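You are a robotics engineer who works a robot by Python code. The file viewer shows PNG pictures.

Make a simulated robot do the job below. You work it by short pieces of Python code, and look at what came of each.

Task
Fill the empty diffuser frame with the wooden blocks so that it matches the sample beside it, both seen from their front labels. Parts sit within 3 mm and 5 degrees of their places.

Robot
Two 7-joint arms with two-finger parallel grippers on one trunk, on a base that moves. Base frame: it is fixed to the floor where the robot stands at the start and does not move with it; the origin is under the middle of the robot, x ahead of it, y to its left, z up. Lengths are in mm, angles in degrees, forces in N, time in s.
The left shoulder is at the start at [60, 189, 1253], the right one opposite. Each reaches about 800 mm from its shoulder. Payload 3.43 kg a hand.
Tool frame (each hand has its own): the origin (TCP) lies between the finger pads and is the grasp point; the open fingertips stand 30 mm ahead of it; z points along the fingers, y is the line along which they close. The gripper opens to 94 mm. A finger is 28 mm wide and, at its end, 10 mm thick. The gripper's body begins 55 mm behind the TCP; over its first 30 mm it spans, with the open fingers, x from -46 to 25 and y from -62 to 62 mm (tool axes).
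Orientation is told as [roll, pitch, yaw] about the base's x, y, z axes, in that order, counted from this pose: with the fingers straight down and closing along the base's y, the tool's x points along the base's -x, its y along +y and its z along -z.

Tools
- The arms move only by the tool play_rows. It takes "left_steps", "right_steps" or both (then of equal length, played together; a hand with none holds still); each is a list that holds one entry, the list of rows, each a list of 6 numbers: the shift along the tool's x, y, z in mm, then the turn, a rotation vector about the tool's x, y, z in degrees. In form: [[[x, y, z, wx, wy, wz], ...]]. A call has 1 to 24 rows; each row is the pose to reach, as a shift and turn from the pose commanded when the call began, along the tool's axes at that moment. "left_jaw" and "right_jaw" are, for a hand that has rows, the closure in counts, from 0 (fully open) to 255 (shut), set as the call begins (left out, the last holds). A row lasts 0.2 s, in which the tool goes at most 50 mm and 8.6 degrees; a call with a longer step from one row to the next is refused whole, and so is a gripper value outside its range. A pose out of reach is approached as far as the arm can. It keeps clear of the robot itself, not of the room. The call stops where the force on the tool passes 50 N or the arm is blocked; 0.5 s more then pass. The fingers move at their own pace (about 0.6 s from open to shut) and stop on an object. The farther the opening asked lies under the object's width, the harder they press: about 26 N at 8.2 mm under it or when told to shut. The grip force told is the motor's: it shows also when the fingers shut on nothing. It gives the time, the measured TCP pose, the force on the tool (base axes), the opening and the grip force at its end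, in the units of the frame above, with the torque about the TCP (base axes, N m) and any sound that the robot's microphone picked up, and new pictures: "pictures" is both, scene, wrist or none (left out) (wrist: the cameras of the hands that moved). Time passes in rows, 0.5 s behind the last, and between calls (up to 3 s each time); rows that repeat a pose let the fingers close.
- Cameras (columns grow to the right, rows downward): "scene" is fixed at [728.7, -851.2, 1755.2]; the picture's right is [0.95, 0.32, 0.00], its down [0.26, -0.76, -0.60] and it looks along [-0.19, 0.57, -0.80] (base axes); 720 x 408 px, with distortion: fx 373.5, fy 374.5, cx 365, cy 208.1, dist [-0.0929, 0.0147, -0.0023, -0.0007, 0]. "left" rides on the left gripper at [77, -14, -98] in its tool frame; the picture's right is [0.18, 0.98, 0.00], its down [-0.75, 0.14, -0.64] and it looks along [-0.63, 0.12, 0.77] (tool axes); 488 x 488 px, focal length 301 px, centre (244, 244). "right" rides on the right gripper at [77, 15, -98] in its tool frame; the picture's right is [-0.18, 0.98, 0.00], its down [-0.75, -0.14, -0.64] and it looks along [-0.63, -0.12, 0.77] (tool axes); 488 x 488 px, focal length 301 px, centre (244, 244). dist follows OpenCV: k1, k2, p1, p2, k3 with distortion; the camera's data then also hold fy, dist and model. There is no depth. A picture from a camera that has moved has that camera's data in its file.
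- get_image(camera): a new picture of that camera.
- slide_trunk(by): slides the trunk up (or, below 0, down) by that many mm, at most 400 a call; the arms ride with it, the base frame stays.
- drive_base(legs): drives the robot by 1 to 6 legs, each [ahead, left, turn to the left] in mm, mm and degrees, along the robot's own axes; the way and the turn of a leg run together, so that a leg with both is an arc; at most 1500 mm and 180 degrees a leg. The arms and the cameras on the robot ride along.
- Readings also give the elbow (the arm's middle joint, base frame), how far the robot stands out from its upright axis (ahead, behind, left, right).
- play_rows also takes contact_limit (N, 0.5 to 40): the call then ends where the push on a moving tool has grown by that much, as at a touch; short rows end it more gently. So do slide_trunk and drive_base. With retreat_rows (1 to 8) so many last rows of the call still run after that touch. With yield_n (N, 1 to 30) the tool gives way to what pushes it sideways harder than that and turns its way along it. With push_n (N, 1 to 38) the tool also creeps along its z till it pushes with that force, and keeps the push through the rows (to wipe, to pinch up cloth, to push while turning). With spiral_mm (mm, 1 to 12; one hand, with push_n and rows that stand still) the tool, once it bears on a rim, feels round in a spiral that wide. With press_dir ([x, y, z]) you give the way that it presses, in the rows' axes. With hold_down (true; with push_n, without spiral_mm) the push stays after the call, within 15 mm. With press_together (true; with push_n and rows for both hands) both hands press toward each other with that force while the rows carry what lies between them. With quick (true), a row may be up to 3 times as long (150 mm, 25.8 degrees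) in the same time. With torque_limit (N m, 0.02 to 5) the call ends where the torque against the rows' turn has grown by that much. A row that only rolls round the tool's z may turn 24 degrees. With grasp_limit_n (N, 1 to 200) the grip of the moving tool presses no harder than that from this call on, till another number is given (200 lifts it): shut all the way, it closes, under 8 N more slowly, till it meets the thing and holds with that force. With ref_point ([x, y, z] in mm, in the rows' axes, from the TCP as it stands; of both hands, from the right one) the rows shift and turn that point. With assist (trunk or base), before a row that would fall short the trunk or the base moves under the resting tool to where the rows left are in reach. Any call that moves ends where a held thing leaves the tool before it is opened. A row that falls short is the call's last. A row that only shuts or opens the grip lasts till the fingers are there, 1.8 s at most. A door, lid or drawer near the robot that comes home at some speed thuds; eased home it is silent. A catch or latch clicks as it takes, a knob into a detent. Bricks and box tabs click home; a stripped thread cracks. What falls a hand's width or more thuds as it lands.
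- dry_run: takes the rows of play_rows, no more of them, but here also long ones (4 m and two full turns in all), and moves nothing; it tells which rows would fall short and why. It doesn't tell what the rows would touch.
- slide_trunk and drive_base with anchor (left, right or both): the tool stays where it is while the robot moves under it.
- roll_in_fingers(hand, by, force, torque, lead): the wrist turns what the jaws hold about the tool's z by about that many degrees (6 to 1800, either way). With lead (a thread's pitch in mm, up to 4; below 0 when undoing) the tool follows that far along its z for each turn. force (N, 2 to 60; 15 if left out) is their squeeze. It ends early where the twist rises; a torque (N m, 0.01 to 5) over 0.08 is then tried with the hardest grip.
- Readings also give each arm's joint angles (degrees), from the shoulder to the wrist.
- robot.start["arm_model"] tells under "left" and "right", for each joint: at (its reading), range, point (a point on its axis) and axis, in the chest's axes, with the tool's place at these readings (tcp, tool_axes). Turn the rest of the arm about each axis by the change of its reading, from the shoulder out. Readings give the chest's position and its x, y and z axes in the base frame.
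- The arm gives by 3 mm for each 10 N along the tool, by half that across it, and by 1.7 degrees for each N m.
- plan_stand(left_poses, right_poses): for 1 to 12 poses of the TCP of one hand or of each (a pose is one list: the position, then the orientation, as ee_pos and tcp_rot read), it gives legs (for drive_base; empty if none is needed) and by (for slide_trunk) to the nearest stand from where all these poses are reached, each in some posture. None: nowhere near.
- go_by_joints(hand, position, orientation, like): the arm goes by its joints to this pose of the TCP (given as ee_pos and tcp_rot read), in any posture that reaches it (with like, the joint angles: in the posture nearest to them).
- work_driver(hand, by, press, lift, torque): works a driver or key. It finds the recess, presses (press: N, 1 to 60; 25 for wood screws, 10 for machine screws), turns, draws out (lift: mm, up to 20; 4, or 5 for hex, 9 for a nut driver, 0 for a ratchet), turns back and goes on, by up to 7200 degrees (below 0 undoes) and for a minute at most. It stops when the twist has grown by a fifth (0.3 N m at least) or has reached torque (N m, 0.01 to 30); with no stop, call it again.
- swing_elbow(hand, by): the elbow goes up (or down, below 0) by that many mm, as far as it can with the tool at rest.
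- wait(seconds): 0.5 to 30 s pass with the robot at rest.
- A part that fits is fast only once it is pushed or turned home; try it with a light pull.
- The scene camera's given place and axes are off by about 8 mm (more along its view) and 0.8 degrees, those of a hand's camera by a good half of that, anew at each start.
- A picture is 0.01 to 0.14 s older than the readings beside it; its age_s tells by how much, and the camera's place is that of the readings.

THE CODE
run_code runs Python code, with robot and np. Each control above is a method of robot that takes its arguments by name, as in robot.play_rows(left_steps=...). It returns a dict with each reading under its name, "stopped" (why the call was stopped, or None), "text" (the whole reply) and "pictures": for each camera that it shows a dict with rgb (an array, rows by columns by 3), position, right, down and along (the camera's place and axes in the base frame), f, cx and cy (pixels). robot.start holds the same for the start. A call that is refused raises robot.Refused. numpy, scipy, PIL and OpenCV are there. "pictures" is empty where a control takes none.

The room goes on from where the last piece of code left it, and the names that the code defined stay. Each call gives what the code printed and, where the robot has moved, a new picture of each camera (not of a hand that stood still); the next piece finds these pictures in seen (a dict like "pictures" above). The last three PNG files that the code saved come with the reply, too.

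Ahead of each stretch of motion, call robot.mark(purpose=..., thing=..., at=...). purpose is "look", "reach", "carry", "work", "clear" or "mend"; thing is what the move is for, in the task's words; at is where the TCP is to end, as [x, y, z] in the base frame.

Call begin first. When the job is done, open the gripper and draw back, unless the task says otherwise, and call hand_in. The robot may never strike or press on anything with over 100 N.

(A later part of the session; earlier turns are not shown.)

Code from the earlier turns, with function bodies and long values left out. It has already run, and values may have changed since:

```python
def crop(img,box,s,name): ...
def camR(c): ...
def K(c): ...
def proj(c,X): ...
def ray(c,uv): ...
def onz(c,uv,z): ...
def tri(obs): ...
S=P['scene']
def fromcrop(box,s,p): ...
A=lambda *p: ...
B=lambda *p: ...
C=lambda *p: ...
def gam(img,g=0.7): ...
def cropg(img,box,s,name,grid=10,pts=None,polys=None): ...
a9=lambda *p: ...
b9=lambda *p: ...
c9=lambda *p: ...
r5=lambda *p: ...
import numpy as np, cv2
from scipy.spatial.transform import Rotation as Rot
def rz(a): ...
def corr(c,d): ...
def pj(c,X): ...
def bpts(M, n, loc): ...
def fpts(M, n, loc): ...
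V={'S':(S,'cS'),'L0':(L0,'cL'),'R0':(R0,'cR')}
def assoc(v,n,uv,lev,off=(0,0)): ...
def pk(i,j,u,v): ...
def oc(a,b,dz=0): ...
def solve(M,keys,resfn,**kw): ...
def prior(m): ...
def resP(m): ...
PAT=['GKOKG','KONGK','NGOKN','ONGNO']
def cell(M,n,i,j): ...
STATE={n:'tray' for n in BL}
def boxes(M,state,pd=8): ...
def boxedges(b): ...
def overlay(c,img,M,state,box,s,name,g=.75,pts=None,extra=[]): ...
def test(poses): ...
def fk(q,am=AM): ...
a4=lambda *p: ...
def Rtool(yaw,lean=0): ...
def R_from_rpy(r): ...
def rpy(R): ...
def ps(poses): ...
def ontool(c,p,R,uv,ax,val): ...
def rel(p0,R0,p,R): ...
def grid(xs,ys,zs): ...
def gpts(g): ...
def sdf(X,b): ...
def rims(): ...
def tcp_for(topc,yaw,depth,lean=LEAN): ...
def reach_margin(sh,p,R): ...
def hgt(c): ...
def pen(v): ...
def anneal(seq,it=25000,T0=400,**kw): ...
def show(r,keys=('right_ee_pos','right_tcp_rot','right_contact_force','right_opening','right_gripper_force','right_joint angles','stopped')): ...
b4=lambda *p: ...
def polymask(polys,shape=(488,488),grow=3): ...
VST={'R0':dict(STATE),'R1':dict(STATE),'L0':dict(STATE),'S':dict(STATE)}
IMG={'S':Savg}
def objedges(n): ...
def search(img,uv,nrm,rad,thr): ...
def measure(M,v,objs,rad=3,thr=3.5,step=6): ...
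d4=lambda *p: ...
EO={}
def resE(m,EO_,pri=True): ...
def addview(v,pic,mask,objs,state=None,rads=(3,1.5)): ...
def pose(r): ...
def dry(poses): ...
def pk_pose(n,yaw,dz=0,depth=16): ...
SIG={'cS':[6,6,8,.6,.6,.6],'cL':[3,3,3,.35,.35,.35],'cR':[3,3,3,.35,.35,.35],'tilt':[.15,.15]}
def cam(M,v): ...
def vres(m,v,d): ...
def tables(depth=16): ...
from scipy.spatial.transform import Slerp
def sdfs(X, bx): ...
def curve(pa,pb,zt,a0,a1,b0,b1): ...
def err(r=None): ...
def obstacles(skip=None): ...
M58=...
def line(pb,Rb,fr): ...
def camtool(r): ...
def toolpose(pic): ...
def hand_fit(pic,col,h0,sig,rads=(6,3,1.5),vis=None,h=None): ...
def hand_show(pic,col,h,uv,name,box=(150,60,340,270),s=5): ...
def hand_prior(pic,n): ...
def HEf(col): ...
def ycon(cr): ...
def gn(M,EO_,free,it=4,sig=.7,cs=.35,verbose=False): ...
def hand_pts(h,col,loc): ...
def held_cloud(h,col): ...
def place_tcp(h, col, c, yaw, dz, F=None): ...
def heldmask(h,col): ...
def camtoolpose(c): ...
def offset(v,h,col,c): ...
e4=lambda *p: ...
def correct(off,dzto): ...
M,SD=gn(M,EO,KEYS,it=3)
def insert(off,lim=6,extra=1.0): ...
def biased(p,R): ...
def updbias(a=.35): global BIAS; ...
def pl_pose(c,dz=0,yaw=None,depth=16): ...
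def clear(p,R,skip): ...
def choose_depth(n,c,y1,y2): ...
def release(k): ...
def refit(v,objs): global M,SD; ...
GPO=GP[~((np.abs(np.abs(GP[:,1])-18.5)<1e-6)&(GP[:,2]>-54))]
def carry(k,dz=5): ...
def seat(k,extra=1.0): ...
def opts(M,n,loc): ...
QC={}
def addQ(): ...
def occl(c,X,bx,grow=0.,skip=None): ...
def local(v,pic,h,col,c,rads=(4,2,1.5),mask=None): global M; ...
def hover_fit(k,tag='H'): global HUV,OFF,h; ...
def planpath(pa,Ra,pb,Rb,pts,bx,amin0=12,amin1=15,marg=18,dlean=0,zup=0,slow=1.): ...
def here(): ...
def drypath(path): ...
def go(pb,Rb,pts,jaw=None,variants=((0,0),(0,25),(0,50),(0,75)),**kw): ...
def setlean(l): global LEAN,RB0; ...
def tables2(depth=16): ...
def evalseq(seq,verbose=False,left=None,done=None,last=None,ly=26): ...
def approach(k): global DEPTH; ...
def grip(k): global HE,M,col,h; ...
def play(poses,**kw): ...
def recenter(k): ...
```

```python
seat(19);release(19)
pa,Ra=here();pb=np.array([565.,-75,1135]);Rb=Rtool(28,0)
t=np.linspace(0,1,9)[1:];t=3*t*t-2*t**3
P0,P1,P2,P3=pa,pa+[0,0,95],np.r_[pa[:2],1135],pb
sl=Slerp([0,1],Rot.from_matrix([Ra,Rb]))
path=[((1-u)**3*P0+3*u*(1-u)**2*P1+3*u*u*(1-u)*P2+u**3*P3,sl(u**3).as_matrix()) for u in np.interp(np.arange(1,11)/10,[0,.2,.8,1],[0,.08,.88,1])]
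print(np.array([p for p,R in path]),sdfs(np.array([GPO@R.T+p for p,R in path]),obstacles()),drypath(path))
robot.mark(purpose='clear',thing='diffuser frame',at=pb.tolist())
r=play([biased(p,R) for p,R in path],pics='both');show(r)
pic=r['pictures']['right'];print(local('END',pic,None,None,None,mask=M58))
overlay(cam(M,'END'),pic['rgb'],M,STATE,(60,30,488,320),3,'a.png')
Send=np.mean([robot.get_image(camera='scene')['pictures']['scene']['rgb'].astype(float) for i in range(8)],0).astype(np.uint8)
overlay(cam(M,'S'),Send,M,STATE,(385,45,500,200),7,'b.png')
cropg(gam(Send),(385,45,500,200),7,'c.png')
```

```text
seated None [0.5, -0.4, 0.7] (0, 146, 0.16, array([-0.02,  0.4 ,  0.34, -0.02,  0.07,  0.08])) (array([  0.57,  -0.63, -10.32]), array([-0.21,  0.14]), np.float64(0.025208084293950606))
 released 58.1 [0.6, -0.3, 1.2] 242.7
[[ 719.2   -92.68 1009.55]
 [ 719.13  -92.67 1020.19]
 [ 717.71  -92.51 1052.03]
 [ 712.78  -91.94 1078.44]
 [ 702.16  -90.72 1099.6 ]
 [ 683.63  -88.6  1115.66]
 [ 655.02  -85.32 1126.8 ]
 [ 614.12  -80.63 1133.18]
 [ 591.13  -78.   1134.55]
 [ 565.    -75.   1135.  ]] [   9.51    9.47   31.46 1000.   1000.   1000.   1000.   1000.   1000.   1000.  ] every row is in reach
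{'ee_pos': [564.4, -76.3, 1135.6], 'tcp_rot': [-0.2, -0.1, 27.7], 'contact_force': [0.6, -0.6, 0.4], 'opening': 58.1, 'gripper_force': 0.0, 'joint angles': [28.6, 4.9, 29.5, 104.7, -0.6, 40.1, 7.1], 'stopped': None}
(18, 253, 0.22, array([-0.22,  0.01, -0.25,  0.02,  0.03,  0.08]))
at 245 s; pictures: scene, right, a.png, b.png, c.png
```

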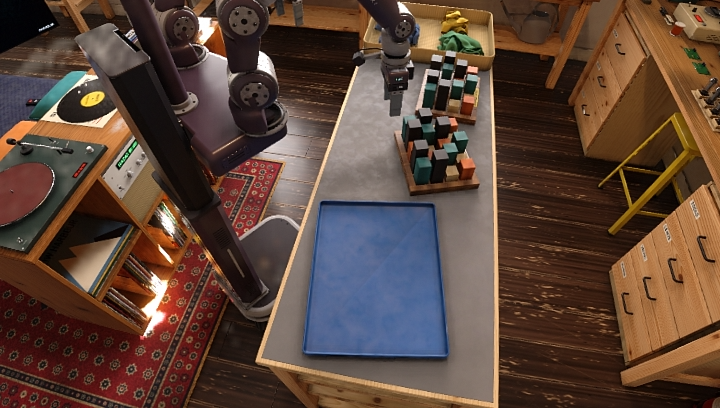

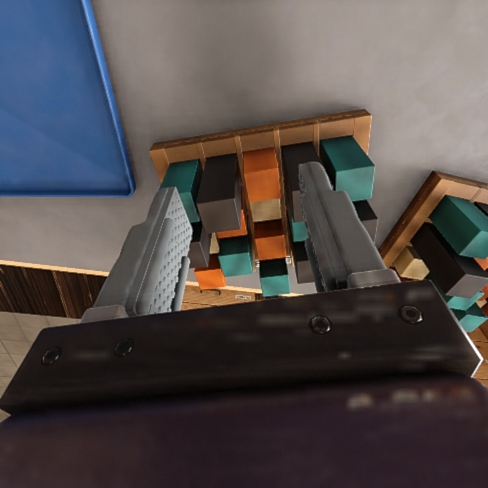

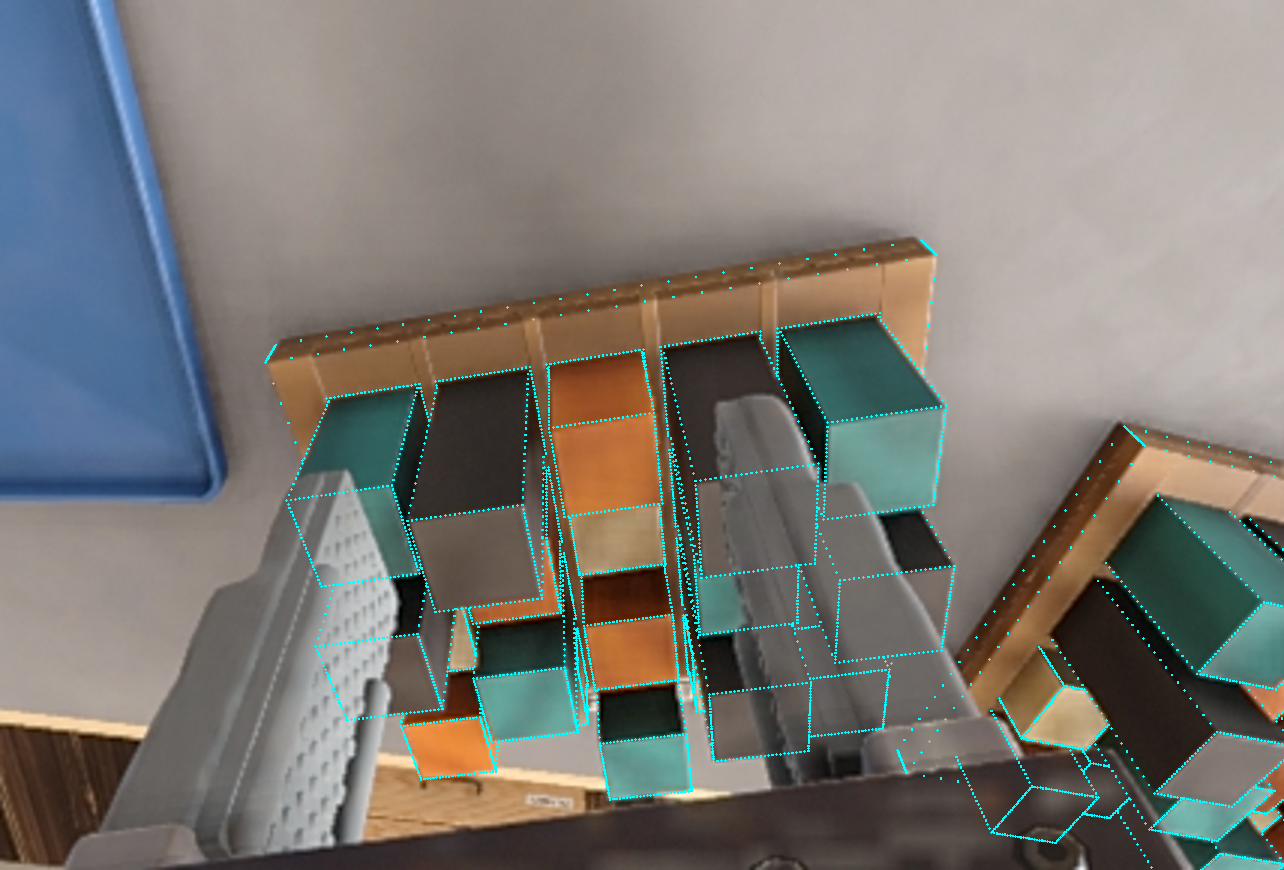

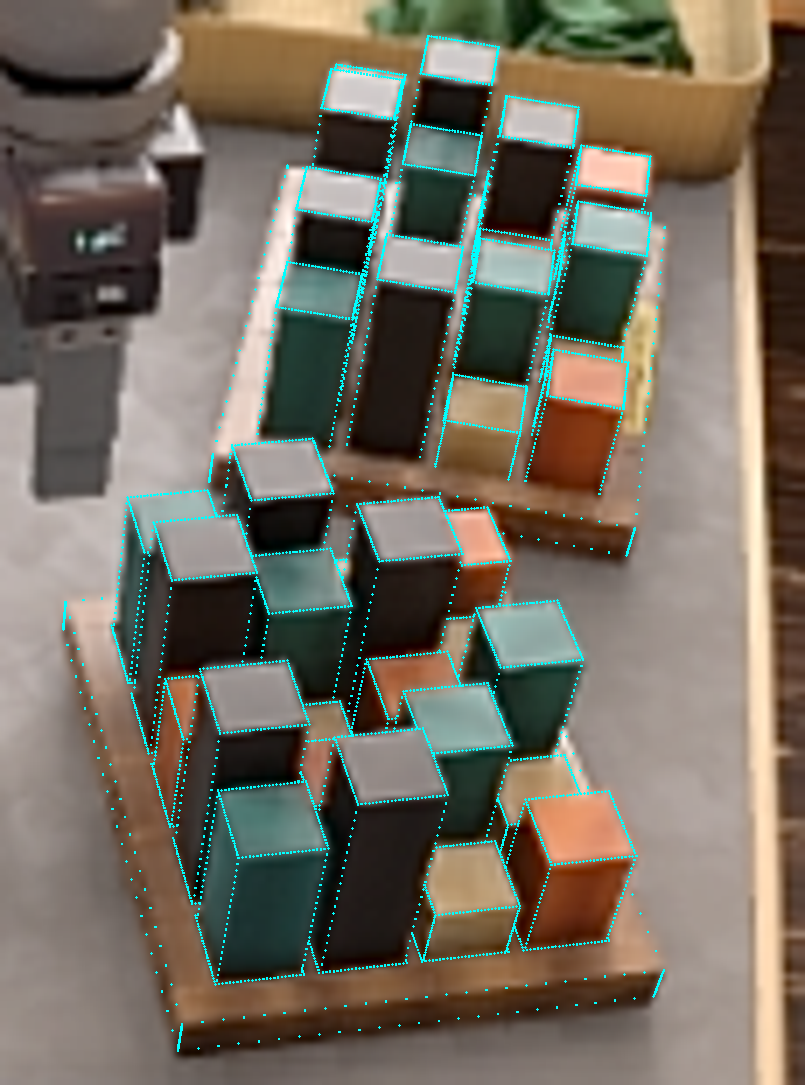

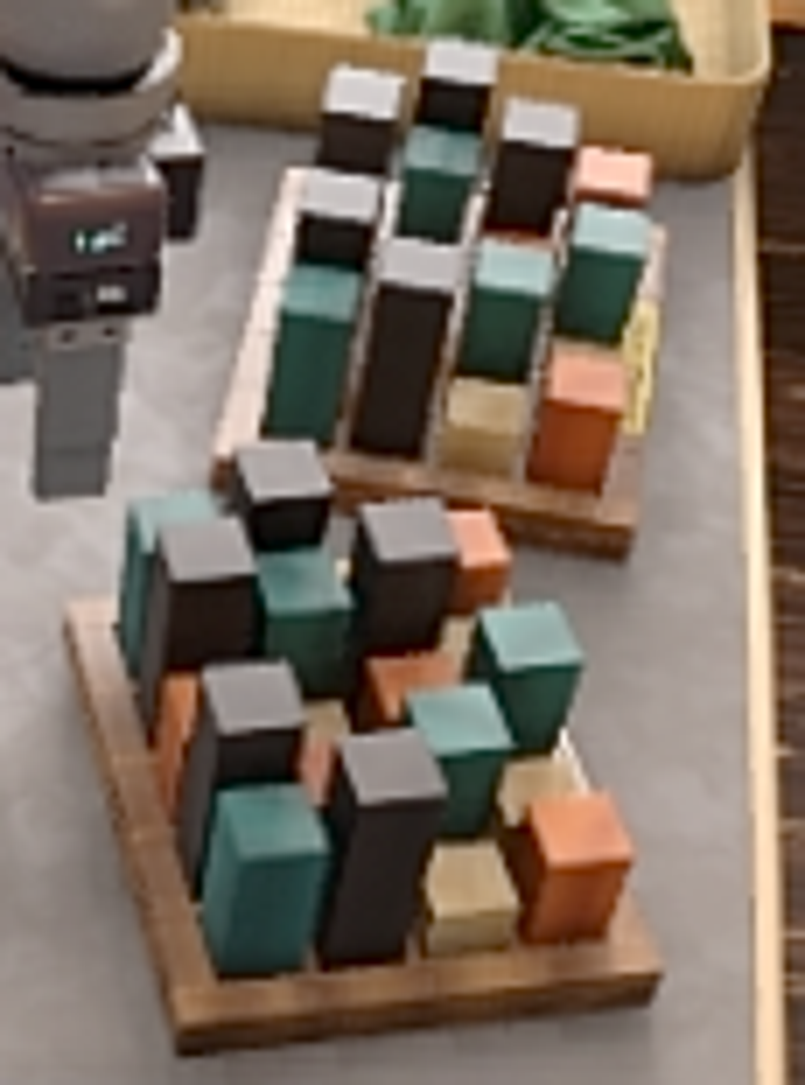

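```python
V['S2']=(dict(S,rgb=Send),'cS');IMG['S2']=Send;VST['S2']=dict(STATE);EO['S2']=measure(M,'S2',['F']+list(QC),2)
keep={q:SIG[q] for q in QC}
for q in QC: SIG[q]=[3,3,5]
M2,sd=gn(M,{v:EO[v] for v in ('END','S2','I19','H19','I18','H18','H17','I17')},list(QC),it=4)
for q,c in sorted(QC.items(),key=lambda x:x[1]): print(c,q[1],PAT[c[0]][c[1]],M2[q],sd[q])
print(len(QC),len(set(QC.values())),M2['pS2'])
```

```text
(0, 0) G G [-0.15 -0.28  0.17] [0.1  0.13 0.19]
(0, 1) K K [-0.43  0.15  0.04] [0.12 0.14 0.26]
(0, 2) O O [ 0.26  0.46 -0.09] [0.12 0.14 0.41]
(0, 3) K K [ 0.43  0.16 -0.79] [0.14 0.19 0.25]
(0, 4) G G [ 0.26  0.09 -0.74] [0.25 0.37 0.5 ]
(1, 0) K K [ 0.17 -0.11 -0.76] [0.61 0.43 1.25]
(1, 1) O O [0.16 0.33 0.27] [0.11 0.14 0.34]
(1, 2) N N [ 0.08 -0.35 -0.4 ] [0.12 0.14 0.33]
(1, 3) G G [0.01 0.68 0.19] [0.16 0.18 0.5 ]
(1, 4) K K [-0.03  0.12  1.75] [0.4  0.52 1.86]
(2, 0) N N [-0.56  0.64  0.29] [0.15 0.16 0.6 ]
(2, 1) G G [-0.42  0.45  0.42] [0.18 0.16 0.51]
(2, 2) O O [0.35 0.11 0.07] [0.14 0.15 0.35]
(2, 3) K K [0.48 0.19 0.93] [0.2  0.18 0.23]
(2, 4) N N [ 0.67 -0.   -0.24] [1.02 3.   4.89]
(3, 0) O O [-0.49  0.17 -0.6 ] [0.25 0.21 0.87]
(3, 1) N N [-0.17  0.66  1.39] [1.81 1.1  3.56]
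(3, 2) G G [ 0.02 -0.44  0.46] [0.2  0.2  0.59]
(3, 3) N N [ 0.23 -0.51 -0.46] [0.31 1.03 2.4 ]
(3, 4) O O [-0.14 -0.06  0.15] [0.5  0.31 1.25]
20 20 [-0.01  0.01 -0.02  0.01  0.    0.01]
at 245 s; pictures: none, as the robot has not moved
```

Request:
hand_in()

```text
Handed in.
```

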